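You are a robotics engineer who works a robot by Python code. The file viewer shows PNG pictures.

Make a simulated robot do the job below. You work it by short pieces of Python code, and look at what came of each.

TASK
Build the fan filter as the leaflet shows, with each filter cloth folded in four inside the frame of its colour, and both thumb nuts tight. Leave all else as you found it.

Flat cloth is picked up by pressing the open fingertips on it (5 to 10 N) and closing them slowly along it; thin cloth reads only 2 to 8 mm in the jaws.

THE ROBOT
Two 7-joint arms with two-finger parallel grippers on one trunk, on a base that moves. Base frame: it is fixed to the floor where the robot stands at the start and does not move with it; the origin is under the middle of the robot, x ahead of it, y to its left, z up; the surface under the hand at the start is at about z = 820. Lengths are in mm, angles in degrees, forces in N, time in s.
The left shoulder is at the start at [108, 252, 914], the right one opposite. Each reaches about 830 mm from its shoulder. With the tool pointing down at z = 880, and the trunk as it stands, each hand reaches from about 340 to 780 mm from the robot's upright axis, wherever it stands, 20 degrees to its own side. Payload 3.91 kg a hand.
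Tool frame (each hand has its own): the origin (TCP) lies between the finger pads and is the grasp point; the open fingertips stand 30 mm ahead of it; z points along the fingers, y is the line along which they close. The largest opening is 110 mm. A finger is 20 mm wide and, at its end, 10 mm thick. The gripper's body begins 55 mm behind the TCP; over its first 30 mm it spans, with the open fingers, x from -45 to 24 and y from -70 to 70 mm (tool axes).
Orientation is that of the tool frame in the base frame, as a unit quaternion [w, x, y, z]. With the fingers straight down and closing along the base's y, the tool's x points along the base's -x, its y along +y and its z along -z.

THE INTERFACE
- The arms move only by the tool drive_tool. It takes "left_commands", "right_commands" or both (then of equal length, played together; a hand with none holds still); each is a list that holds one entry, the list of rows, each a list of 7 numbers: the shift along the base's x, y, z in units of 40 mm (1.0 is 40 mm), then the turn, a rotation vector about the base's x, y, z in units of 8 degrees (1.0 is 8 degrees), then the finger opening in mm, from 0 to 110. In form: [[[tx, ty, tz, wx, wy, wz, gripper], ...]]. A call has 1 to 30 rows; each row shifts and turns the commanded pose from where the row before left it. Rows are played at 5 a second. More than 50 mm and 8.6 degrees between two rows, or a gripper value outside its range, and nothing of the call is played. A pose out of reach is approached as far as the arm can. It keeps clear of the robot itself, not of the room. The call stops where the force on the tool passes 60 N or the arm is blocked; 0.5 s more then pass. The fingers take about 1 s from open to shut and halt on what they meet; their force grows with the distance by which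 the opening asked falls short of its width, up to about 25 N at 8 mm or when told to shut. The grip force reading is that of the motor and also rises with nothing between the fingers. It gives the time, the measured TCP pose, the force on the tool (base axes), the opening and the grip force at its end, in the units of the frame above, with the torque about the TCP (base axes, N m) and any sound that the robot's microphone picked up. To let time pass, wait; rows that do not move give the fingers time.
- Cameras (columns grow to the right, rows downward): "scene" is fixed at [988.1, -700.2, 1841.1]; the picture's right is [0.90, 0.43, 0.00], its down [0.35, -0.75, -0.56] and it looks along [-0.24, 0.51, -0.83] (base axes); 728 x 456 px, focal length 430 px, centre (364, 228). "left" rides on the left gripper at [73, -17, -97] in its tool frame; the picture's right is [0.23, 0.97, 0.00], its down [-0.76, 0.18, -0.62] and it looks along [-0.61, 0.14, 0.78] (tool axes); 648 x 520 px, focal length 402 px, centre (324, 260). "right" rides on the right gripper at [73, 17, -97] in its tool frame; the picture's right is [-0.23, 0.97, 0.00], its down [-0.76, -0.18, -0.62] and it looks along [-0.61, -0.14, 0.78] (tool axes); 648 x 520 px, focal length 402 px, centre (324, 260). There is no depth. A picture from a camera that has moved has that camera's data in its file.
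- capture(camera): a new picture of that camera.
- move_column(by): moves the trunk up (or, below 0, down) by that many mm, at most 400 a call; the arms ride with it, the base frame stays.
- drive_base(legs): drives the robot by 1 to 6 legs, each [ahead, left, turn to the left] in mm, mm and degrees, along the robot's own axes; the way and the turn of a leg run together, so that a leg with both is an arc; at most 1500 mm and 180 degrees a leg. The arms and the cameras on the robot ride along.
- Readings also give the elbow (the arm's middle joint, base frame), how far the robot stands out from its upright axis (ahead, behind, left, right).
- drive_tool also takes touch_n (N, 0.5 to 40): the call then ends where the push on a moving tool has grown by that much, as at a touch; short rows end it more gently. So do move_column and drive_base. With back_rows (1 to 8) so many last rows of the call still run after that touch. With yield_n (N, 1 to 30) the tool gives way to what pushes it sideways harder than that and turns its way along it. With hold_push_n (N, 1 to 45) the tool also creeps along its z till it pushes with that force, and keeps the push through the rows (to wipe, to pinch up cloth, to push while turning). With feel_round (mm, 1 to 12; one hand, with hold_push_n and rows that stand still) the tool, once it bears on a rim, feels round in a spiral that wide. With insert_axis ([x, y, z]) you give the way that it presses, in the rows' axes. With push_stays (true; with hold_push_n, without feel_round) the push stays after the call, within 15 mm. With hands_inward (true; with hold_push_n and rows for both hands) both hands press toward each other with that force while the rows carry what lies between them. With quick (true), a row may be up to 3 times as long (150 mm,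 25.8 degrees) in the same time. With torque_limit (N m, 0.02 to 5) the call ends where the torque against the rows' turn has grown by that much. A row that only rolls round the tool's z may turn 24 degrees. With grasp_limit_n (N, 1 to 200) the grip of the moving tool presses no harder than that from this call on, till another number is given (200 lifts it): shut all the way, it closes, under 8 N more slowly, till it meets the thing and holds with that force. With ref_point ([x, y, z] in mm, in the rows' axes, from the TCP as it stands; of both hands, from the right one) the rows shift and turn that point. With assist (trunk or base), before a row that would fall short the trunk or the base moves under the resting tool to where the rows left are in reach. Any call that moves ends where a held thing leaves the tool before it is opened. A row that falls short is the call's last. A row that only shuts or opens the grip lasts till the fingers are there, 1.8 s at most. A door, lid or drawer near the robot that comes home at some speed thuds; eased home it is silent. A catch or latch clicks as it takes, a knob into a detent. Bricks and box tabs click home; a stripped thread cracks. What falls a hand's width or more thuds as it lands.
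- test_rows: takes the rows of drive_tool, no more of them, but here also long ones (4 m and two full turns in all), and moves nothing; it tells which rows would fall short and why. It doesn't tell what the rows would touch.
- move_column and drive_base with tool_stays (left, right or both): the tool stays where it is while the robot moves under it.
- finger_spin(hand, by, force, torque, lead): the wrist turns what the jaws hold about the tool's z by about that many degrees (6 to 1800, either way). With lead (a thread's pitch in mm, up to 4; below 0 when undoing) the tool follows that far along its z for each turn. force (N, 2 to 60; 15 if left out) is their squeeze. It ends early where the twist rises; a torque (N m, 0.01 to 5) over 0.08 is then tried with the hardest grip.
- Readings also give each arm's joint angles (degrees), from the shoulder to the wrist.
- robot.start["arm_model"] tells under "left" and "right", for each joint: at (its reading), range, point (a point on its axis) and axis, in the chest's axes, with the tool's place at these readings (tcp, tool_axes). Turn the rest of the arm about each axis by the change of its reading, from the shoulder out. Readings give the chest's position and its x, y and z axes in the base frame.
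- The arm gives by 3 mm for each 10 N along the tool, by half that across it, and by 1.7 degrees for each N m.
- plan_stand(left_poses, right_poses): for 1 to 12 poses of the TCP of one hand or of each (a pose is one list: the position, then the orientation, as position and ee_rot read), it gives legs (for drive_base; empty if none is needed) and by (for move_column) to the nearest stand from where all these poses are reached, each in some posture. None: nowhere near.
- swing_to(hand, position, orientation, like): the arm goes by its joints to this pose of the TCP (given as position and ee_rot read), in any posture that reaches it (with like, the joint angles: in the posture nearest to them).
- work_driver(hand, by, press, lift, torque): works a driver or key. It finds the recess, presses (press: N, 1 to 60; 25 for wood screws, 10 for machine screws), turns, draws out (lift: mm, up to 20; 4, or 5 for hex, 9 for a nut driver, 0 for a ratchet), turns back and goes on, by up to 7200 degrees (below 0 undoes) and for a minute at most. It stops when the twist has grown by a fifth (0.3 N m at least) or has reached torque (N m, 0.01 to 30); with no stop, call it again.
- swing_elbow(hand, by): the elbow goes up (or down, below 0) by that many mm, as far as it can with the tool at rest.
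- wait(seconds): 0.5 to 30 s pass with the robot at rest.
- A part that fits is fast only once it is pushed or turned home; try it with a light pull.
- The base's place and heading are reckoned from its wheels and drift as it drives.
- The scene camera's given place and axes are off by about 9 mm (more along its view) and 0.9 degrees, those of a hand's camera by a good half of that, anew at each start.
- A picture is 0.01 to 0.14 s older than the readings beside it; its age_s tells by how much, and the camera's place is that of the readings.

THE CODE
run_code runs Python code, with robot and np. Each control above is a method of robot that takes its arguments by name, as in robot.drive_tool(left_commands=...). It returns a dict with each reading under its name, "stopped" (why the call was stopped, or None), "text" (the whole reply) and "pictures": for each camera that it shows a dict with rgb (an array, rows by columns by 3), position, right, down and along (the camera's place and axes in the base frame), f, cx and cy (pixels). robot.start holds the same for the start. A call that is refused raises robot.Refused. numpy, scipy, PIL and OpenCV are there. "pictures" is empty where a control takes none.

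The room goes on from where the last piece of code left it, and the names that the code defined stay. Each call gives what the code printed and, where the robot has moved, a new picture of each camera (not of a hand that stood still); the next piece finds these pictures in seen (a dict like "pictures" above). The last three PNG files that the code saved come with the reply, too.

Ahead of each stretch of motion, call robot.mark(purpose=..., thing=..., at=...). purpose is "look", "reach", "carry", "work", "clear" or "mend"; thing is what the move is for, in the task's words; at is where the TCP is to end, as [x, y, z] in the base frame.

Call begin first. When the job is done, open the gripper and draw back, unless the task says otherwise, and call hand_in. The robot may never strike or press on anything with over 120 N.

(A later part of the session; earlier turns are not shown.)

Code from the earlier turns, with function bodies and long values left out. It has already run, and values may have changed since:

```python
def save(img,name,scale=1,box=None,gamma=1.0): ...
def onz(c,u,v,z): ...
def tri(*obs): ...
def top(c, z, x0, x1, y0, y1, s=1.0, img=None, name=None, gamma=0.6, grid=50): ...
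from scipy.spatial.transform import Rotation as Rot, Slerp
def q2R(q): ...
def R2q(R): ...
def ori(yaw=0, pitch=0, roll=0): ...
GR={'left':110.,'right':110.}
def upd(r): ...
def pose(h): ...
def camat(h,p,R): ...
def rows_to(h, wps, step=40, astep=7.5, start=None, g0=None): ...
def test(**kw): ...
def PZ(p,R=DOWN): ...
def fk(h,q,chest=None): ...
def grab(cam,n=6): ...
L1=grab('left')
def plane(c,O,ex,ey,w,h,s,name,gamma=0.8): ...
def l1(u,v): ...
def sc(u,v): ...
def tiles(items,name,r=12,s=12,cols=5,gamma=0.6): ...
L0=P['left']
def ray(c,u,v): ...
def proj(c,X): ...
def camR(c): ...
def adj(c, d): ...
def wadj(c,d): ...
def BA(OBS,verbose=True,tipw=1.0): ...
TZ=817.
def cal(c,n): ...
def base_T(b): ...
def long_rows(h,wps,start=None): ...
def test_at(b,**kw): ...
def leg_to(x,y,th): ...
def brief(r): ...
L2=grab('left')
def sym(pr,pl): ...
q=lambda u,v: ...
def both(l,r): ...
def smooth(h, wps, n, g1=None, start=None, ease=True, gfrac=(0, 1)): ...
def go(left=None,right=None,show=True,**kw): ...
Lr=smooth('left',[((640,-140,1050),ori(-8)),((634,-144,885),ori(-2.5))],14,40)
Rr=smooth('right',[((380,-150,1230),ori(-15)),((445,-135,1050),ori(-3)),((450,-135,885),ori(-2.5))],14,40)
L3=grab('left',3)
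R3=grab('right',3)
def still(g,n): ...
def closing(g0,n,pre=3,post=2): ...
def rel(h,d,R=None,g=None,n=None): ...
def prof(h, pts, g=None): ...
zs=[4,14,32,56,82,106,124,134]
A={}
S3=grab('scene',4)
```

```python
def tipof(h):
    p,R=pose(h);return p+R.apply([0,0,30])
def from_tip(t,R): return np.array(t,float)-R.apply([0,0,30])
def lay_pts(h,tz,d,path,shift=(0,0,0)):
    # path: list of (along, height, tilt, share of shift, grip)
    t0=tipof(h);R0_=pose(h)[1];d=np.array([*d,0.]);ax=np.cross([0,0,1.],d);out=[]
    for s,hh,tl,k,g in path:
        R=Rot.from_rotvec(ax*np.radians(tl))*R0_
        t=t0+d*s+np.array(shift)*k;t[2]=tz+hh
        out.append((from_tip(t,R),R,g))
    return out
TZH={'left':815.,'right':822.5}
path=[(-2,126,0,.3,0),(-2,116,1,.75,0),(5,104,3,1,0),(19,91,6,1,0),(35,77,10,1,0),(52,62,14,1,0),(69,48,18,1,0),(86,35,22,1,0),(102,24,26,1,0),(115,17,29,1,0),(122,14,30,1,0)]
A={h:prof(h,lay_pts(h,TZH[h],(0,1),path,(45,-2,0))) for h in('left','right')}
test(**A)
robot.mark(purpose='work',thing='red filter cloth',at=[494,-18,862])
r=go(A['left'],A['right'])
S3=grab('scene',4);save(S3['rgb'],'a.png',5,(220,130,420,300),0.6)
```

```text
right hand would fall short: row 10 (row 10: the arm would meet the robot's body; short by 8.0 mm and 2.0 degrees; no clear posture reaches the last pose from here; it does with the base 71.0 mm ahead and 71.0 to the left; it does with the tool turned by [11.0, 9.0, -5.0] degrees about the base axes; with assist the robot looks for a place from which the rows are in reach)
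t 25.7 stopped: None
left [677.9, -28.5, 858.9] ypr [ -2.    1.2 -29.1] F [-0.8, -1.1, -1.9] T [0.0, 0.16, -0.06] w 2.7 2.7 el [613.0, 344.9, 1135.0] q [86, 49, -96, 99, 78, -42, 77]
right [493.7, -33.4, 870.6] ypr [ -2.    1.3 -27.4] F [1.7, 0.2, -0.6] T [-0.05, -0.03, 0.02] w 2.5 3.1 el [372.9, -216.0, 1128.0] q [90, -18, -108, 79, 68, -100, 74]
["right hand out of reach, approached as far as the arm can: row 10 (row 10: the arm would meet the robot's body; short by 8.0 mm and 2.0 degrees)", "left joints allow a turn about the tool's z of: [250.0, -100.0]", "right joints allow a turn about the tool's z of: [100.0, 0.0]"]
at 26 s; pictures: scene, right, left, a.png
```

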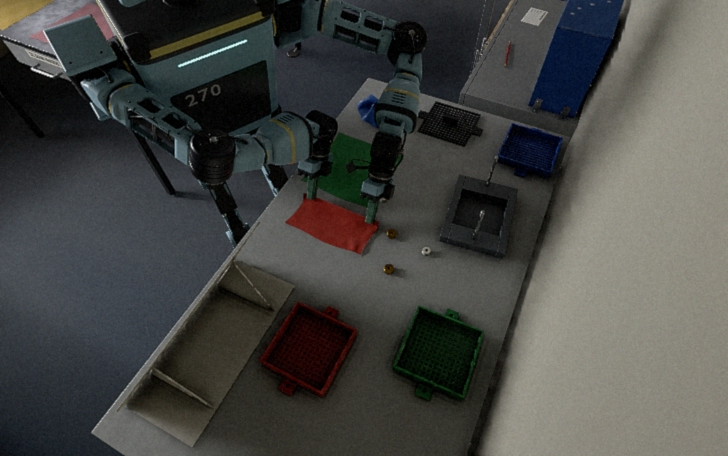

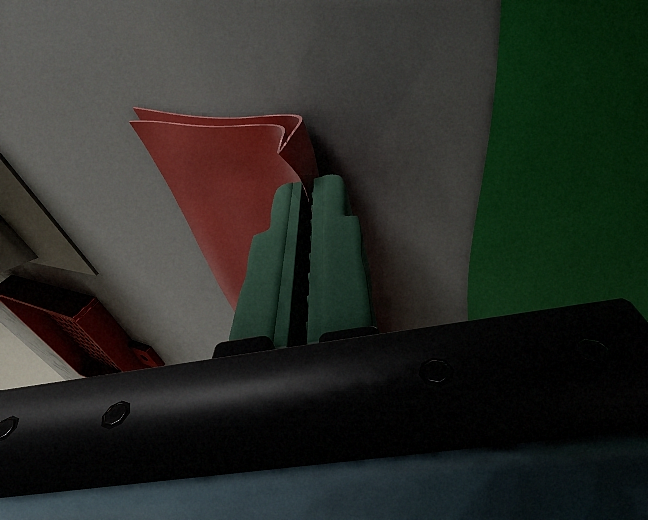

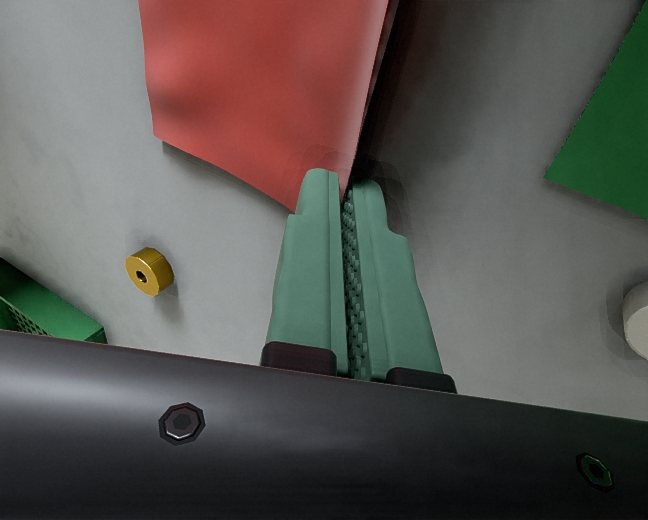

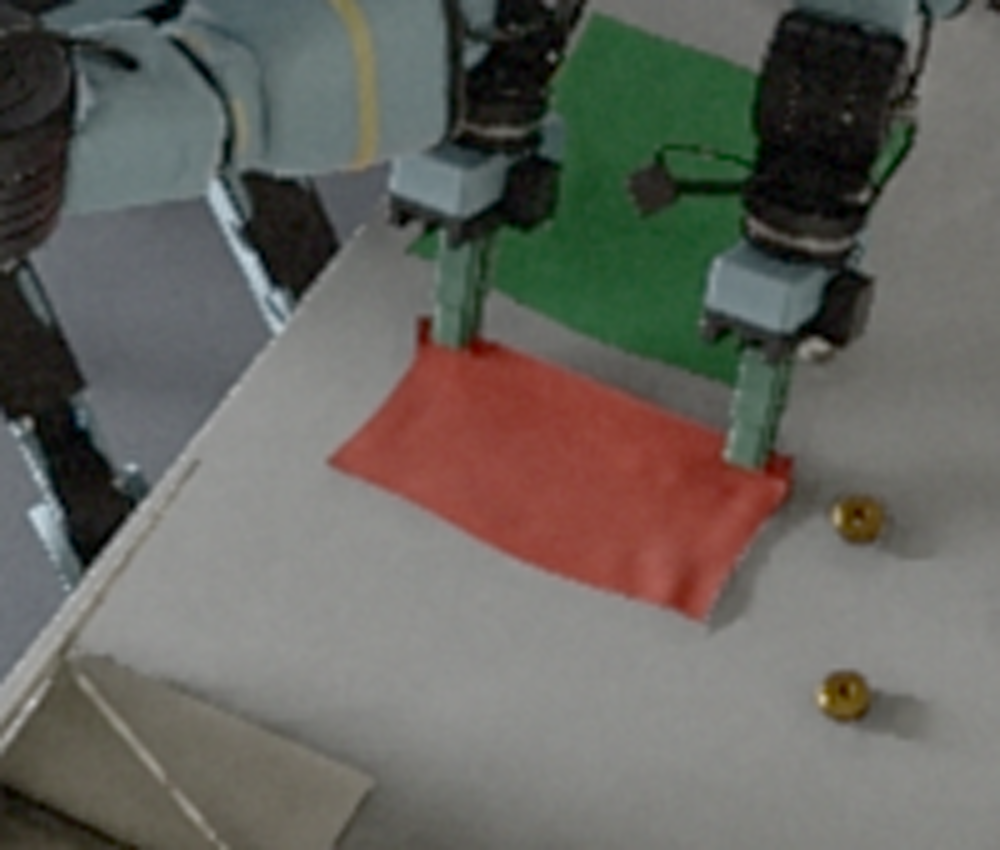

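```python
def ok(**kw):
    r=robot.test_rows(**{k+'_commands':[v] for k,v in kw.items()})
    good='fall short' not in r['text']
    if not good: print(r['text'])
    return good
def end_of(h,rows,start=None):
    p,R=pose(h) if start is None else start
    for x in rows: p=p+np.array(x[:3])*40;R=Rot.from_rotvec(np.radians(np.array(x[3:6])*8))*R
    return p,R
def chain(h,rows,wps,n=None,g1=None,**kw):
    g=GR[h];GR[h]=rows[-1][6] if rows else g
    try: return rows+smooth(h,wps,n,g1,start=end_of(h,rows),**kw)
    finally: GR[h]=g
A={}
for h,h0 in(('left',17),('right',21)):
    A[h]=prof(h,lay_pts(h,TZH[h],(0,1),[(0,h0,0,0,10),(1,h0,-2,0,18),(5,h0+1,-6,0,22),(14,h0+6,-12,0,22),(24,h0+18,-18,0,22),(30,h0+40,-24,0,24)]))
A['left']=chain('left',A['left'],[((665,40,960),ori(-15)),((560,215,950),ori(-90))],12,40)
A['right']=chain('right',A['right'],[((500,-10,950),ori(10)),((520,-15,950),ori(80))],12,40)
print(ok(**A))
for b in [(150,200,15),(170,200,10),(170,220,10),(170,180,20)]:
    print(b)
    test_at(b,left=[((548,218,950),ori(-90),40),((548,218,847),ori(-90),40),((680,305,980),ori(-90),0),((820,305,860),Rot.from_euler('y',30,degrees=True)*ori(-90),0),((460,465,950),ori(-20),0),((460,465,847),ori(-20),0),((500,330,1120),ori(-90),0)],
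              right=[((541,38,950),ori(90),40),((541,38,847),ori(90),40),((680,120,980),ori(90),0),((820,120,860),Rot.from_euler('y',30,degrees=True)*ori(90),0),((540,335,950),ori(70),0),((540,335,847),ori(70),0),((500,130,1120),ori(90),0)])
```

```text
True
(150, 200, 15)
left hand would fall short: row 4, 5 (row 4: the arm would meet the robot's body; short by 141.0 mm and 23.0 degrees; the last pose is in reach with the trunk moved by -50.0 mm; with assist the robot looks for a place from which the rows are in reach)
right hand would fall short: row 4, 5 (row 4: the arm is stretched; short by 51.0 mm and 9.0 degrees; another posture of the arm reaches the last pose; with assist the robot looks for a place from which the rows are in reach)
(170, 200, 10)
left hand would fall short: row 4, 5 (row 4: the arm is stretched; short by 110.0 mm and 18.0 degrees; the last pose is in reach with the trunk moved by -50.0 mm; with assist the robot looks for a place from which the rows are in reach)
right hand would fall short: row 4, 5 (row 4: the arm is stretched; short by 52.0 mm and 8.0 degrees; another posture of the arm reaches the last pose; with assist the robot looks for a place from which the rows are in reach)
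(170, 220, 10)
left hand would fall short: row 4, 5 (row 4: the arm is stretched; short by 114.0 mm and 19.0 degrees; the last pose is in reach with the trunk moved by -50.0 mm; with assist the robot looks for a place from which the rows are in reach)
right hand would fall short: row 4, 5 (row 4: the arm is stretched; short by 49.0 mm and 7.0 degrees; another posture of the arm reaches the last pose; with assist the robot looks for a place from which the rows are in reach)
(170, 180, 20)
left hand would fall short: row 4, 5 (row 4: the arm would meet the robot's body; short by 143.0 mm and 23.0 degrees; the last pose is in reach with the trunk moved by -50.0 mm; with assist the robot looks for a place from which the rows are in reach)
right hand would fall short: row 4 (row 4: the arm is stretched; short by 24.0 mm and 4.0 degrees; another posture of the arm reaches the last pose; with assist the robot looks for a place from which the rows are in reach)
at 26 s; pictures: scene
```

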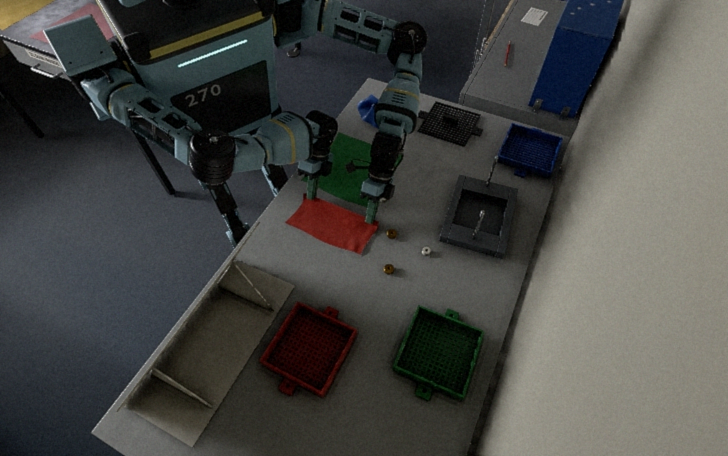

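```python
for b in [(170,200,10),(180,220,5)]:
    print(b)
    test_at(b,left=[((548,218,950),ori(-90),40),((548,218,847),ori(-90),40),((600,250,980),ori(-90),0),((815,305,970),Rot.from_euler('y',-10,degrees=True)*ori(-90),0),((690,305,860),Rot.from_euler('y',-30,degrees=True)*ori(-90),0),((460,465,950),ori(-20),0),((460,465,847),ori(-20),0),((500,330,1120),ori(-90),0)],
              right=[((541,38,950),ori(90),40),((541,38,847),ori(90),40),((600,70,980),ori(90),0),((815,120,970),Rot.from_euler('y',-10,degrees=True)*ori(90),0),((690,120,860),Rot.from_euler('y',-30,degrees=True)*ori(90),0),((540,335,950),ori(70),0),((540,335,847),ori(70),0),((500,130,1120),ori(90),0)])
robot.mark(purpose='clear',thing='red filter cloth',at=[520,-15,950])
r=go(A['left'],A['right'])
S3=grab('scene',4);save(S3['rgb'],'a.png',5,(220,130,420,300),0.6)
```

```text
(170, 200, 10)
every row is in reach
(180, 220, 5)
every row is in reach
t 30.2 stopped: None
left [560.2, 215.5, 948.5] ypr [-89.8   0.3   0.2] F [0.8, -2.1, 0.7] T [0.28, 0.09, 0.0] w 39.4 0.0 el [513.1, 512.8, 1211.2] q [103, 86, -107, 141, 74, -78, -3]
right [520.2, -14.9, 949.0] ypr [79.9 -0.2 -0. ] F [-0.2, -1.6, -0.7] T [0.22, -0.02, -0.02] w 40.0 0.2 el [369.0, -282.0, 1167.1] q [97, -7, -95, 88, 81, -86, -14]
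["left joints allow a turn about the tool's z of: [160.0, -170.0]", "right joints allow a turn about the tool's z of: [200.0, -150.0]"]
at 30 s; pictures: scene, right, left, a.png
```

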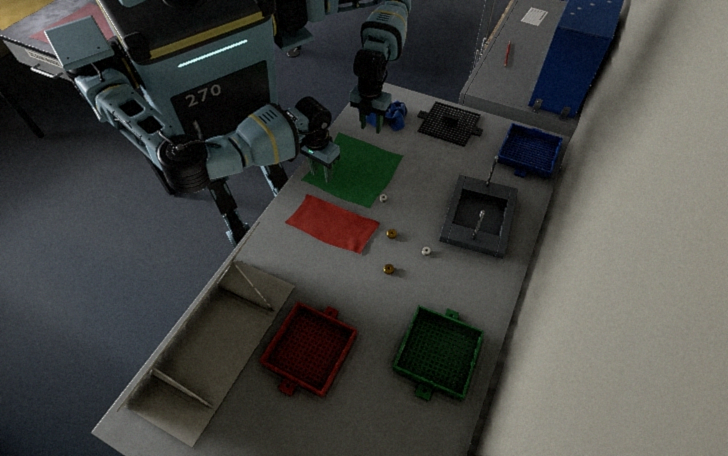

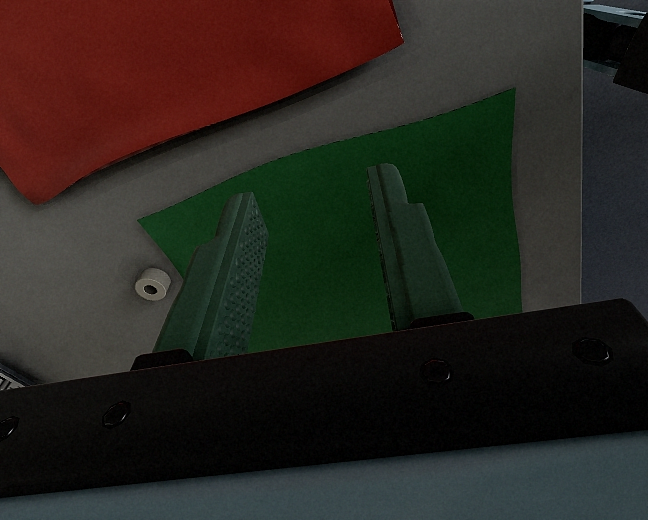

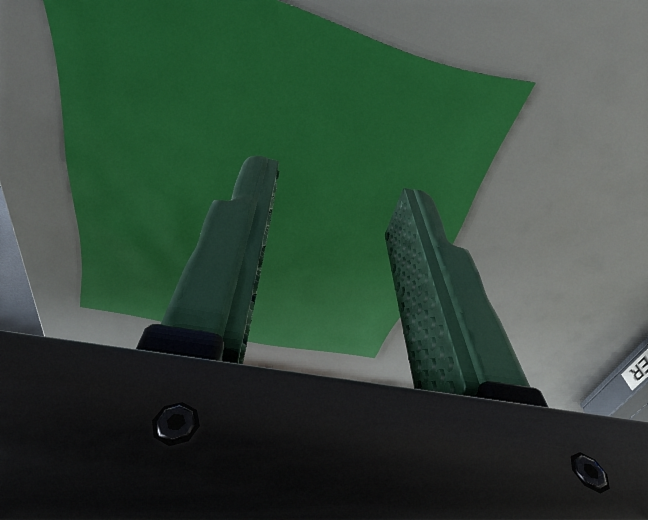

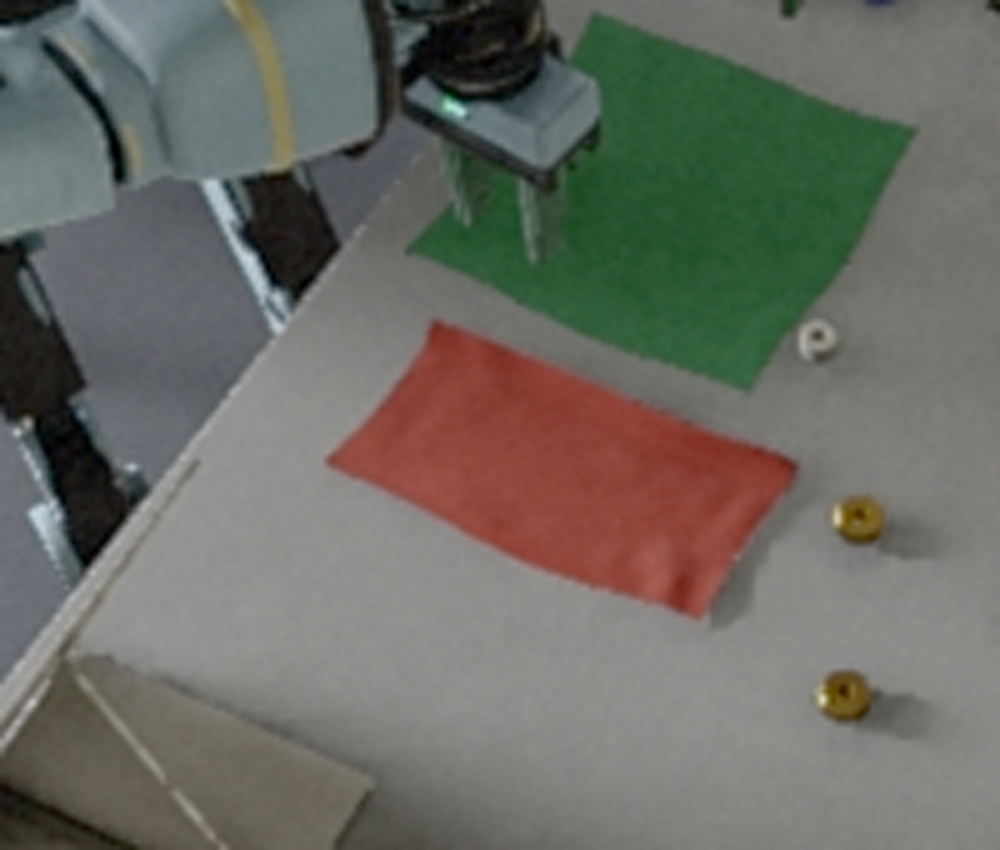

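```python
L4=grab('left',3);R4=grab('right',3)
robot.mark(purpose='reach',thing='green filter cloth',at=[560,215,950])
r=upd(robot.drive_base(legs=[leg_to(175,210,8)],tool_stays='both'));brief(r);print(r['robot x, y, heading'])
L5=grab('left',3);R5=grab('right',3)
top(cal(L5,'left'),TZ+1,380,730,-60,300,2.5,None,'a.png',0.8,grid=20);
top(cal(R5,'right'),TZ+5,380,730,-100,260,2.5,None,'b.png',0.6,grid=20);
tiles([(c,178,424) for c in (L0,L1,L2,L3,L4,L5)]+[(c,593,472) for c in (L0,L1,L2,L3,L4,L5)],'c.png',r=30,s=4,cols=6)
```

```text
t 36.1 stopped: None
left [560.5, 207.3, 948.7] ypr [-90.6   0.3   0. ] F [2.2, -1.4, 1.0] T [0.19, 0.29, 0.0] w 39.4 0.2 el [504.9, 506.9, 1192.0] q [102, 6, -100, 98, 84, -80, -6]
right [517.2, -22.4, 949.1] ypr [79.1 -0.2  0.1] F [0.6, -0.5, -0.7] T [0.08, 0.09, -0.01] w 40.0 0.0 el [430.0, -313.0, 1191.1] q [96, 67, -97, 137, 75, -82, 0]
[175.4, 206.4, 7.5]
at 36 s; pictures: scene, right, left, a.png, b.png, c.png
```

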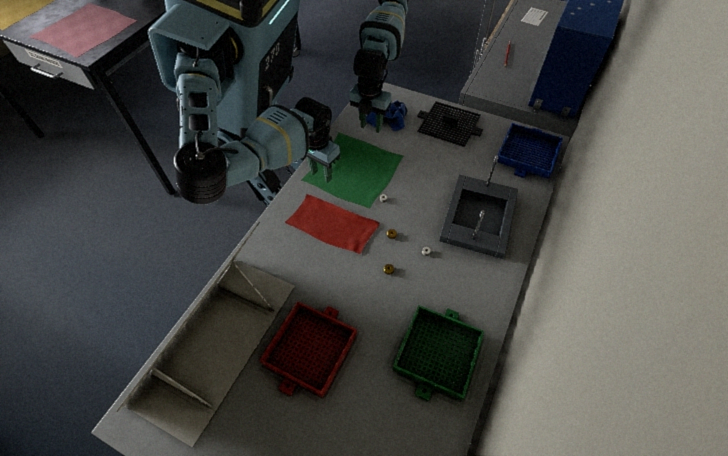

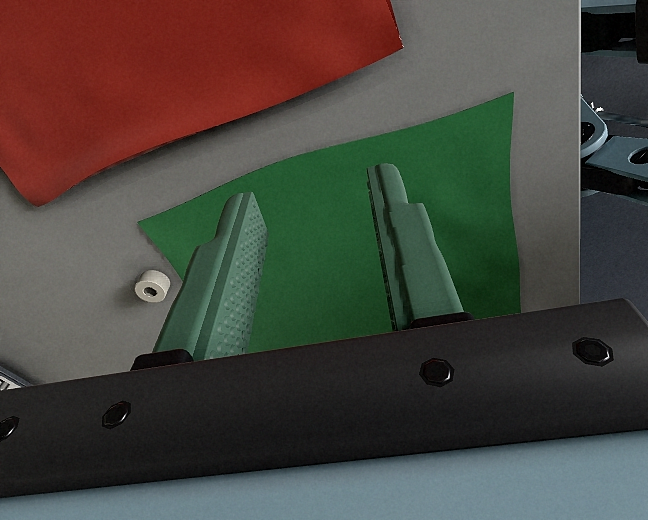

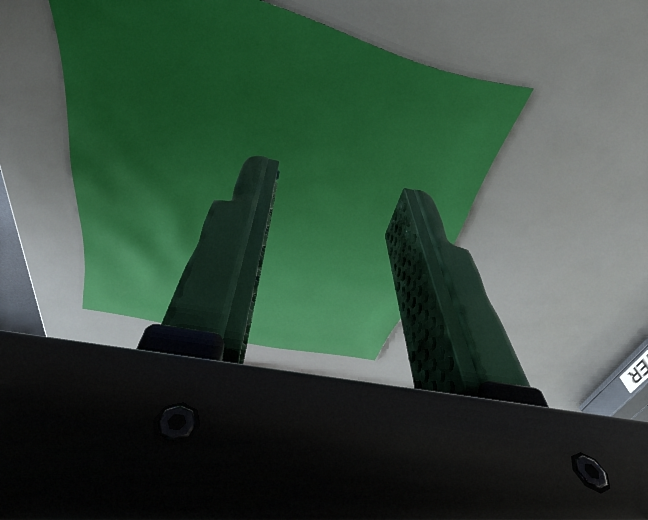

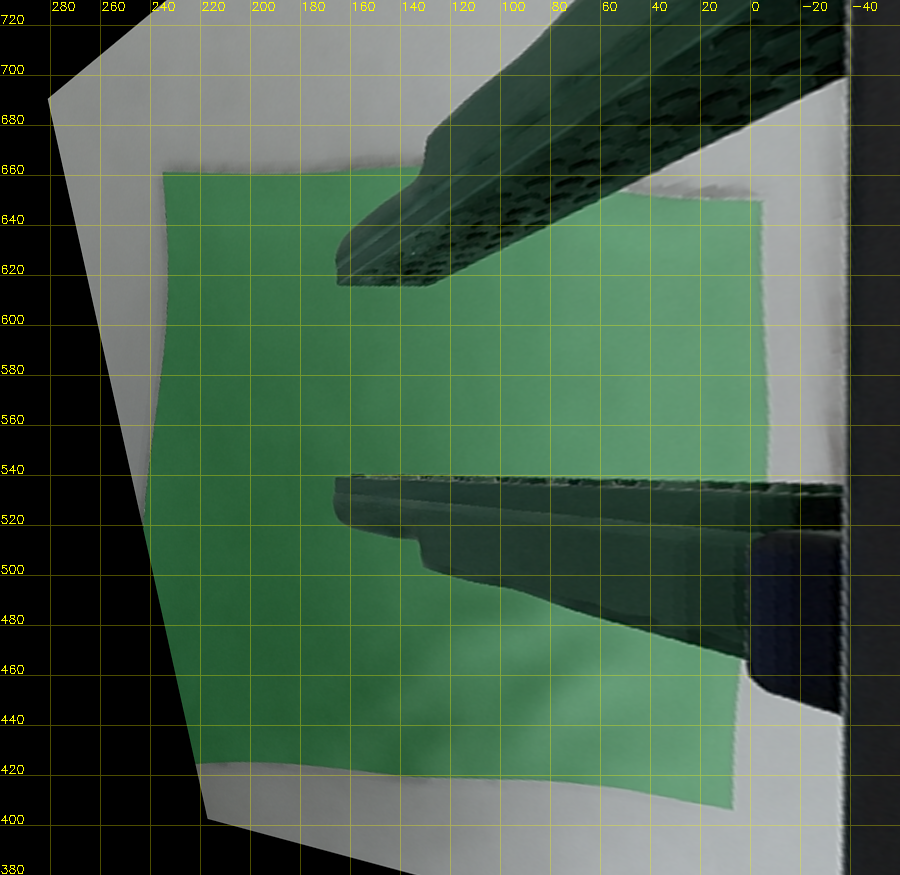

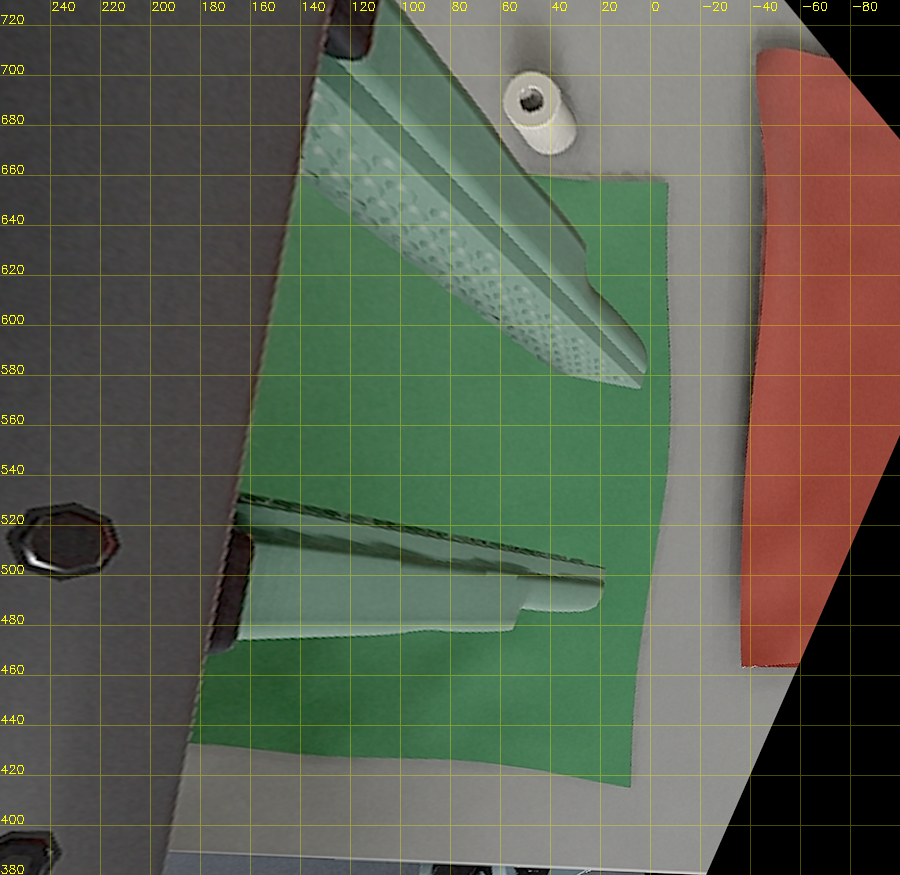

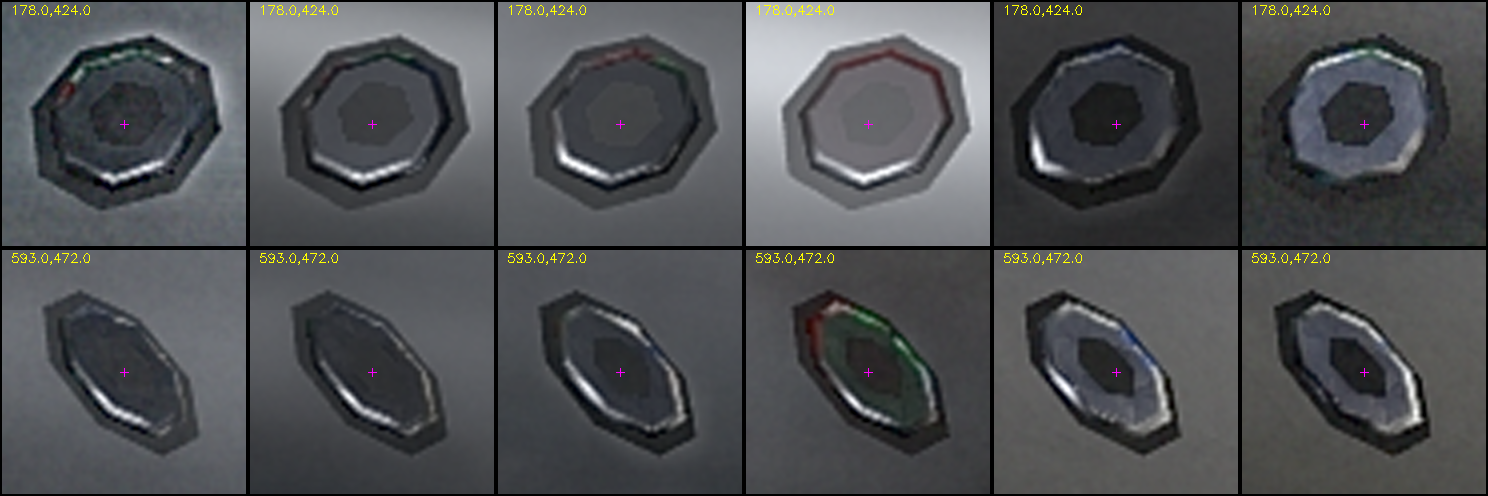

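```python
robot.mark(purpose='reach',thing='green filter cloth',at=[537,23,858])
A={'left':smooth('left',[((544,213,900),ori(-91.5)),((542,213,856),ori(-91.5))],6,40),
   'right':smooth('right',[((537,23,920),ori(88.5)),((537,23,858),ori(88.5))],6,40)}
if ok(**A):
    r=go(**A)
    if r['stopped'] is None and max(abs(r['left_ft_force'][2]),abs(r['right_ft_force'][2]))<8:
        robot.mark(purpose='work',thing='green filter cloth',at=[537,23,850])
        r=go(closing(40,8,3,1),closing(40,8,3,1),hold_push_n=7)
```

```text
t 37.8 stopped: None
left [542.5, 213.1, 856.3] ypr [-91.6   0.2  -0.1] F [1.8, -1.7, 0.8] T [0.24, 0.24, 0.01] w 39.4 0.1 el [496.9, 505.1, 1141.1] q [94, 6, -107, 96, 75, -73, -5]
right [537.3, 22.7, 858.8] ypr [88.7  0.1  0.2] F [0.6, -0.6, -0.5] T [0.07, 0.09, -0.01] w 40.0 0.1 el [475.0, -264.9, 1142.1] q [87, 54, -102, 125, 64, -75, -6]
["left joints allow a turn about the tool's z of: [170.0, -210.0]", "right joints allow a turn about the tool's z of: [210.0, -180.0]"]
t 45.5 stopped: None
left [541.7, 212.7, 847.9] ypr [-91.6   0.   -0.2] F [2.1, -1.4, 7.5] T [0.23, 0.3, 0.0] w 1.4 24.5 el [496.1, 502.1, 1134.9] q [93, 5, -107, 94, 75, -73, -5]
right [537.0, 23.4, 853.6] ypr [88.7 -0.2 -0.5] F [1.3, -0.3, 6.3] T [0.13, 0.15, -0.02] w 5.0 3.6 el [474.9, -264.0, 1139.0] q [86, 54, -102, 125, 63, -74, -5]
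['left_mean force: [1.61, -1.7, 5.81]', 'right_mean force: [1.33, -0.75, 6.27]', "left joints allow a turn about the tool's z of: [170.0, -210.0]", "right joints allow a turn about the tool's z of: [210.0, -180.0]"]
at 46 s; pictures: scene, right, left
```

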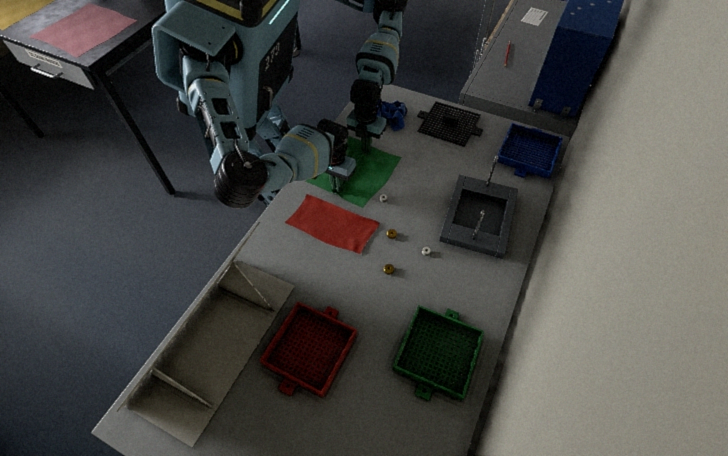

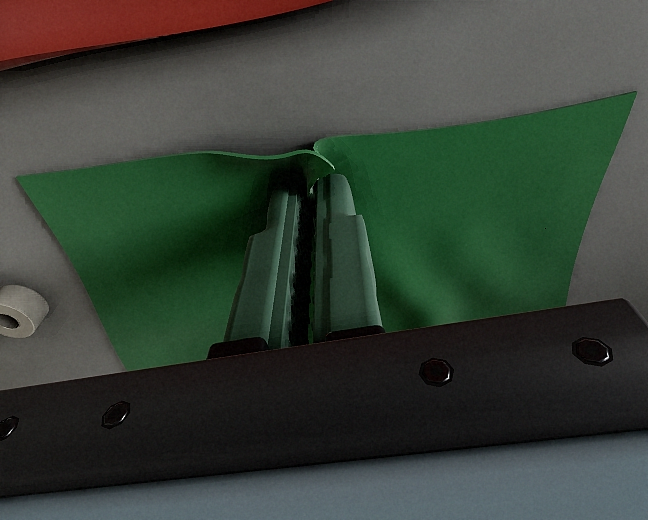

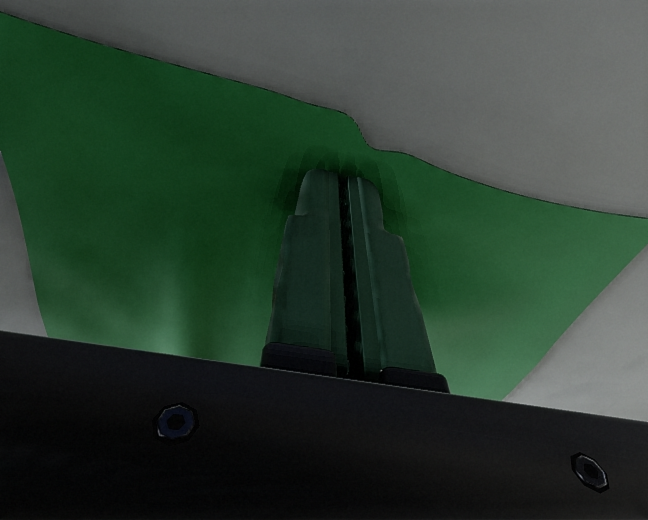

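```python
L6=grab('left',6);R6=grab('right',6);S6=grab('scene',6)
save(L6['rgb'],'a.png',2.5,(0,0,648,420),0.45)
save(R6['rgb'],'b.png',2.5,(0,0,648,420),0.45)
save(S6['rgb'],'c.png',7,(280,100,430,230),0.6)
print(onz(cal(L6,'left'),0,12,818),onz(cal(L6,'left'),647,217,818))
```

```text
[449.81034615 248.92605634 818.        ] [648.41274583 228.19377882 818.        ]
at 46 s; pictures: a.png, b.png, c.png
```

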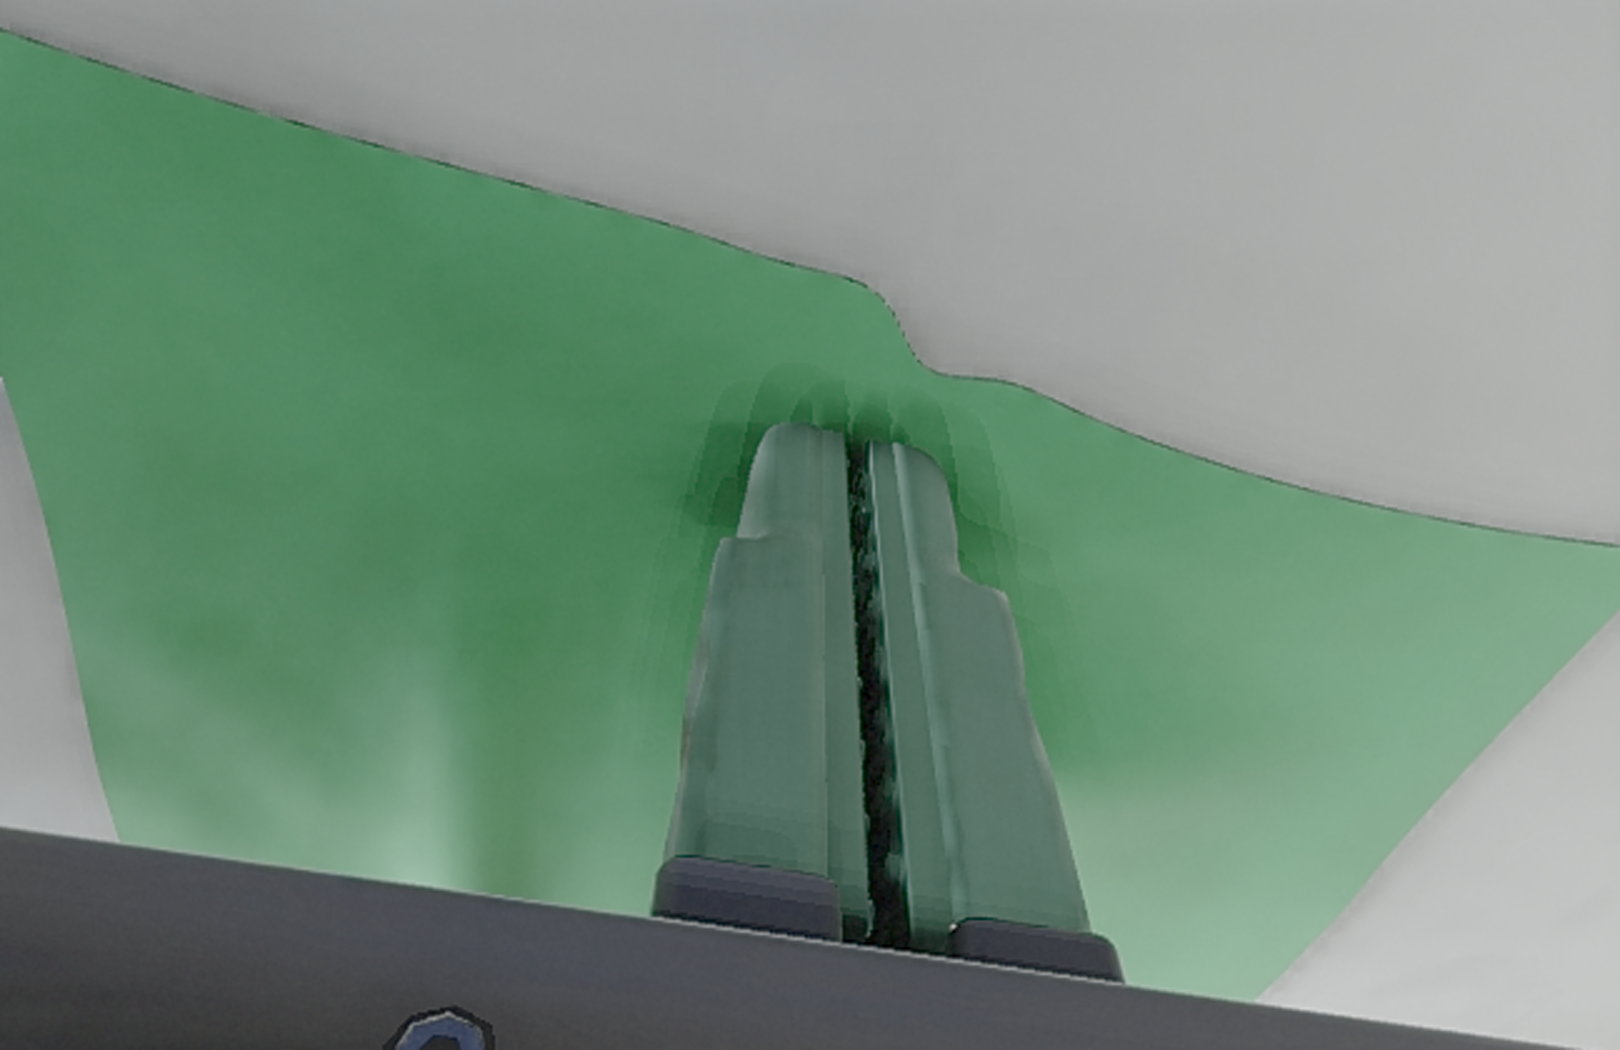

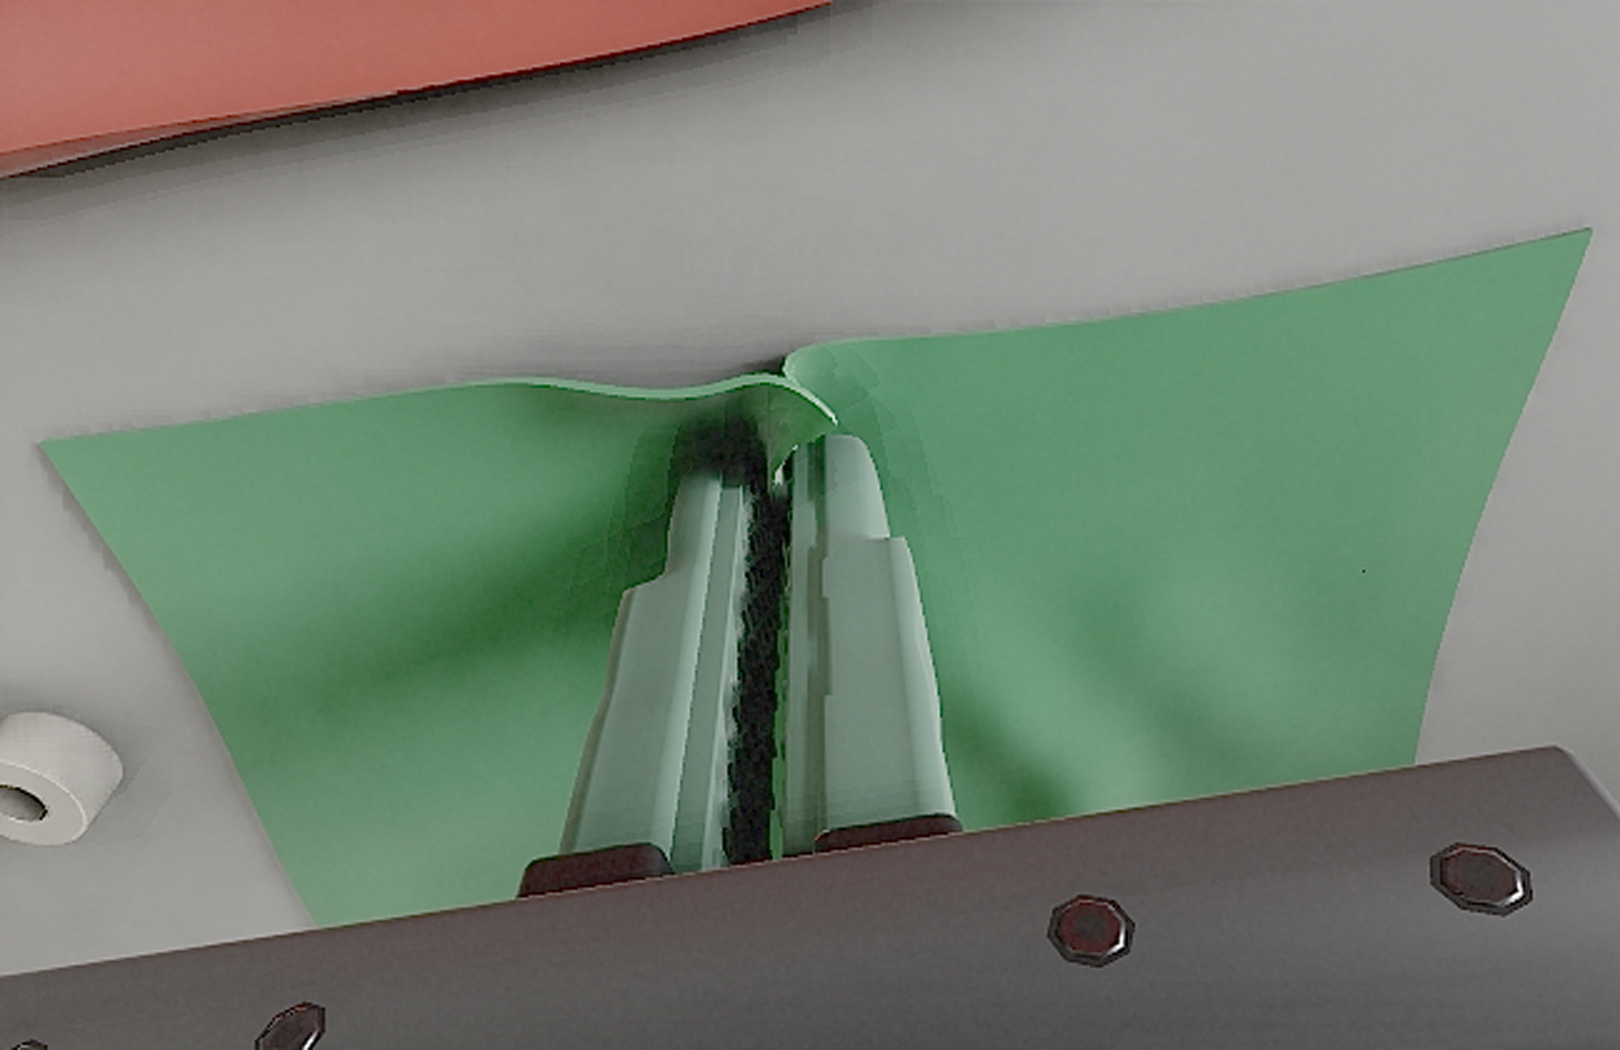

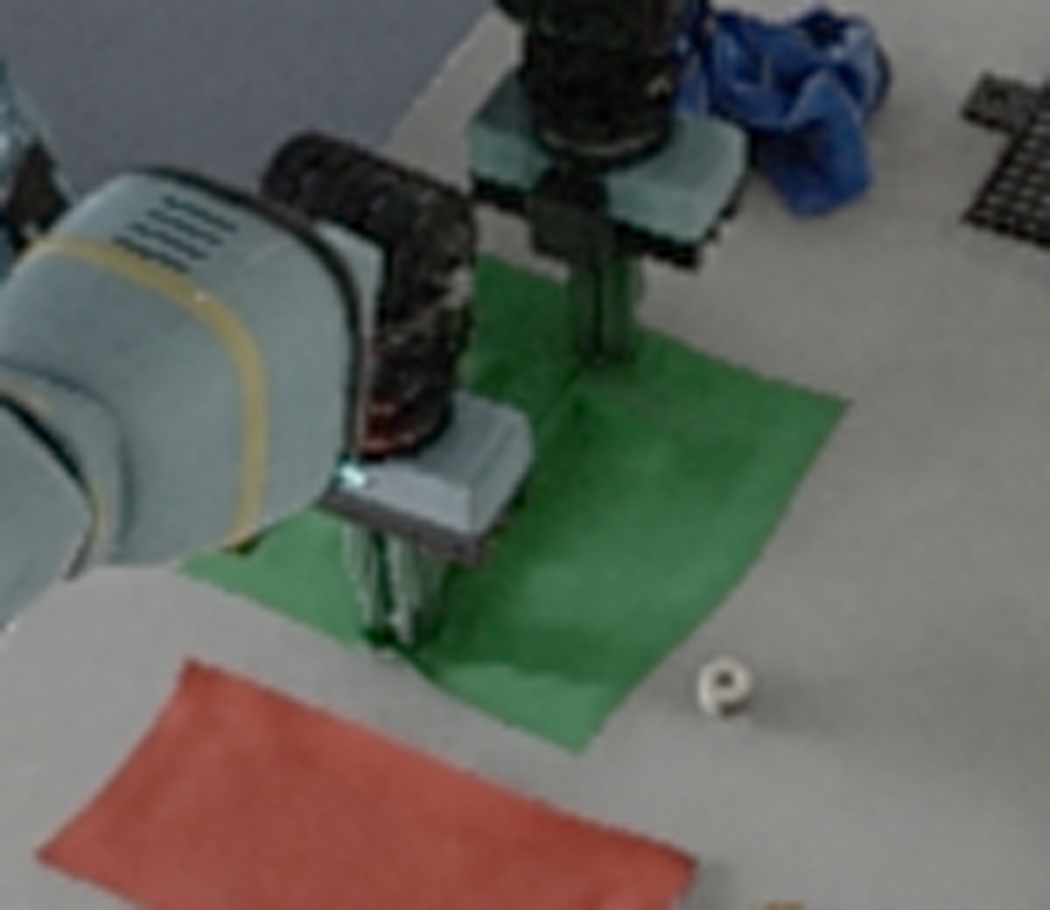

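```python
robot.mark(purpose='mend',thing='green filter cloth',at=[542,213,872])
p,R=pose('left')
r=go(left=prof('left',[(p+[0,0,5],R,6),(p+[0,0,14],R,20),(p+[0,0,22],R,40),(p+[0,0,25],R,56)]))
L6=grab('left',6);S6=grab('scene',6)
top(cal(L6,'left'),TZ+1,380,730,60,300,3,None,'a.png',0.5,grid=20);
save(S6['rgb'],'c.png',7,(280,100,430,230),0.6)
```

```text
t 46.9 stopped: None
left [541.8, 213.0, 871.1] ypr [-91.6  -0.    0. ] F [2.3, -1.7, 1.2] T [0.24, 0.3, 0.01] w 56.3 0.0 el [497.9, 506.0, 1147.0] q [95, 6, -106, 97, 76, -75, -5]
right [537.0, 23.5, 853.5] ypr [88.7 -0.2 -0.5] F [1.0, -0.9, 8.8] T [0.06, 0.13, -0.01] w 5.0 4.1 el [475.0, -262.9, 1139.1] q [86, 54, -102, 125, 63, -75, -5]
["left joints allow a turn about the tool's z of: [170.0, -200.0]"]
at 47 s; pictures: scene, left, a.png, c.png
```

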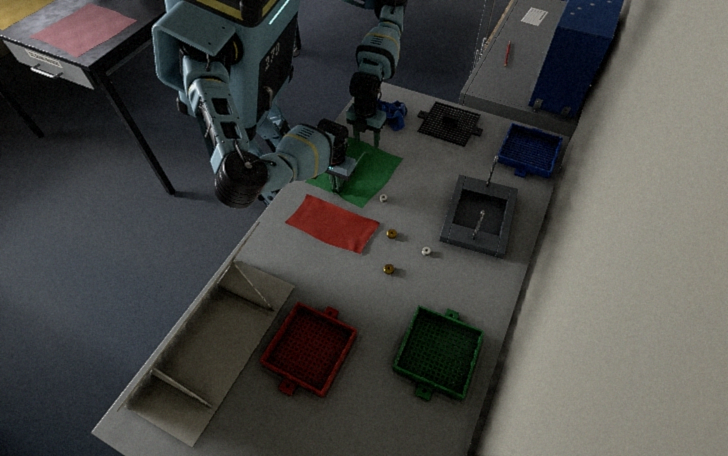

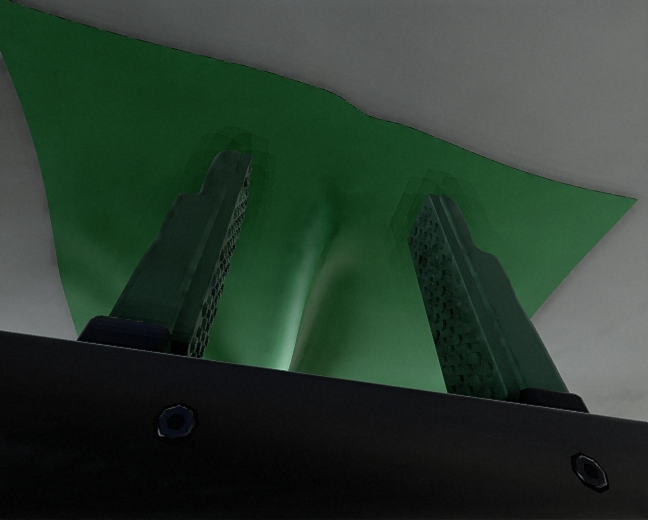

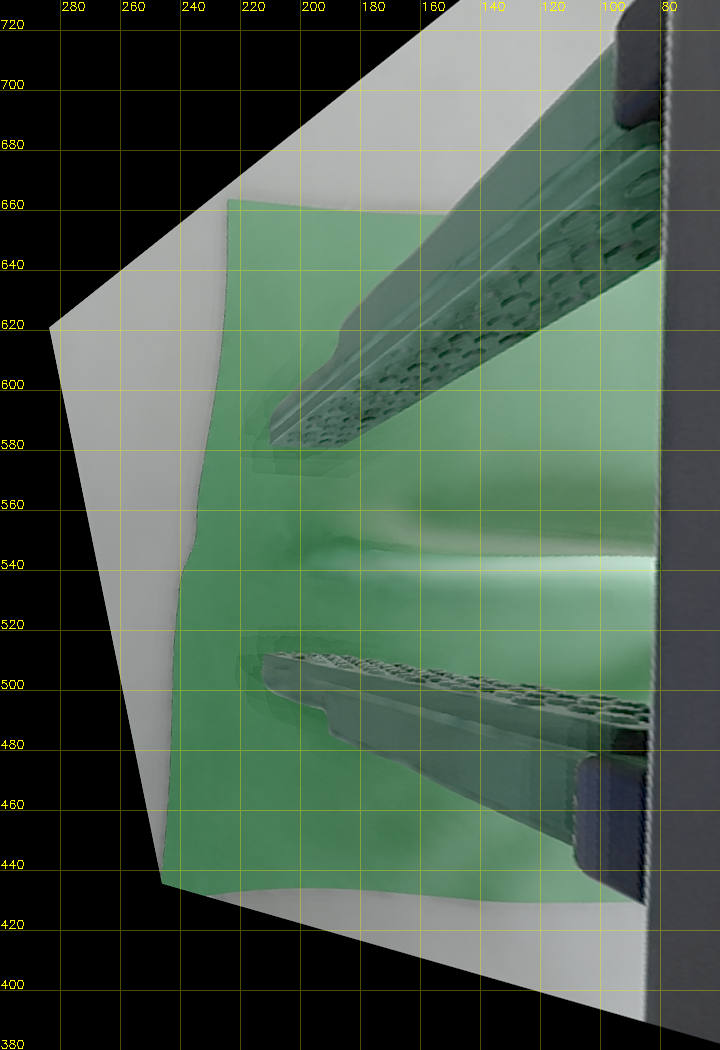

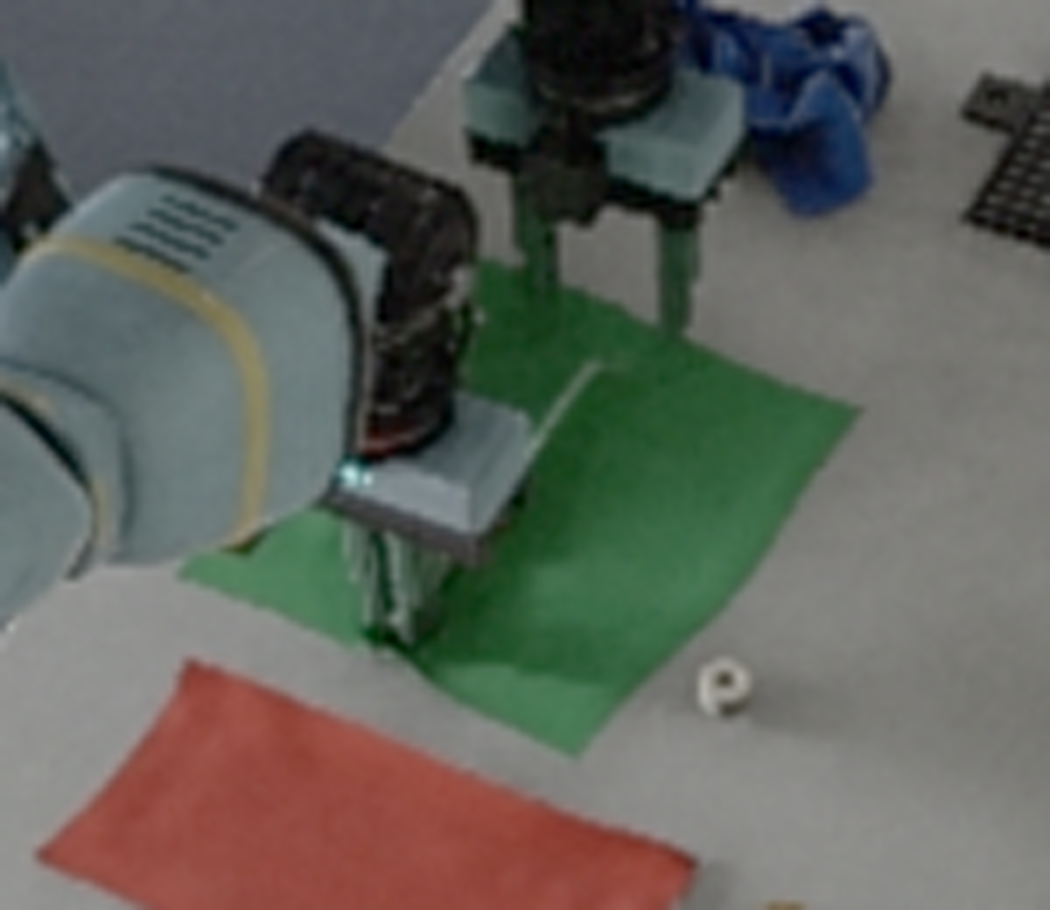

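```python
robot.mark(purpose='mend',thing='green filter cloth',at=[547,202,848])
r=go(left=rows_to('left',[((547,202,858),ori(-91.5),50,2),((547,202,851),ori(-91.5),50,1)]))
r=go(left=closing(50,10,3,2),hold_push_n=8)
L6=grab('left',4);save(L6['rgb'],'a.png',2,(0,0,648,420),0.45)
```

```text
t 47.8 stopped: None
left [546.5, 202.8, 850.4] ypr [-91.7   0.   -0.2] F [2.2, -1.7, 1.1] T [0.23, 0.29, 0.01] w 50.2 0.1 el [496.1, 491.9, 1133.0] q [92, 3, -106, 92, 75, -74, -6]
right [537.0, 23.6, 853.5] ypr [88.7 -0.2 -0.5] F [1.1, -1.2, 8.1] T [0.0, 0.08, 0.0] w 5.0 3.6 el [475.0, -262.9, 1139.1] q [86, 54, -102, 125, 63, -75, -5]
["left joints allow a turn about the tool's z of: [160.0, -210.0]"]
t 57.6 stopped: None
left [547.0, 201.6, 847.7] ypr [-91.5   0.3  -0.2] F [3.1, -2.4, 6.9] T [0.2, 0.3, 0.01] w 5.4 3.6 el [496.0, 492.0, 1129.9] q [92, 3, -106, 92, 75, -74, -6]
right [537.2, 23.5, 853.5] ypr [88.7  0.  -0.2] F [1.1, -0.9, 9.0] T [0.0, 0.11, -0.01] w 5.0 3.2 el [475.0, -262.9, 1139.1] q [86, 54, -102, 124, 63, -74, -6]
['left_mean force: [2.17, -2.06, 7.52]', 'right_mean force: [1.11, -1.08, 8.85]', "left joints allow a turn about the tool's z of: [160.0, -220.0]"]
at 58 s; pictures: scene, left, a.png
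```

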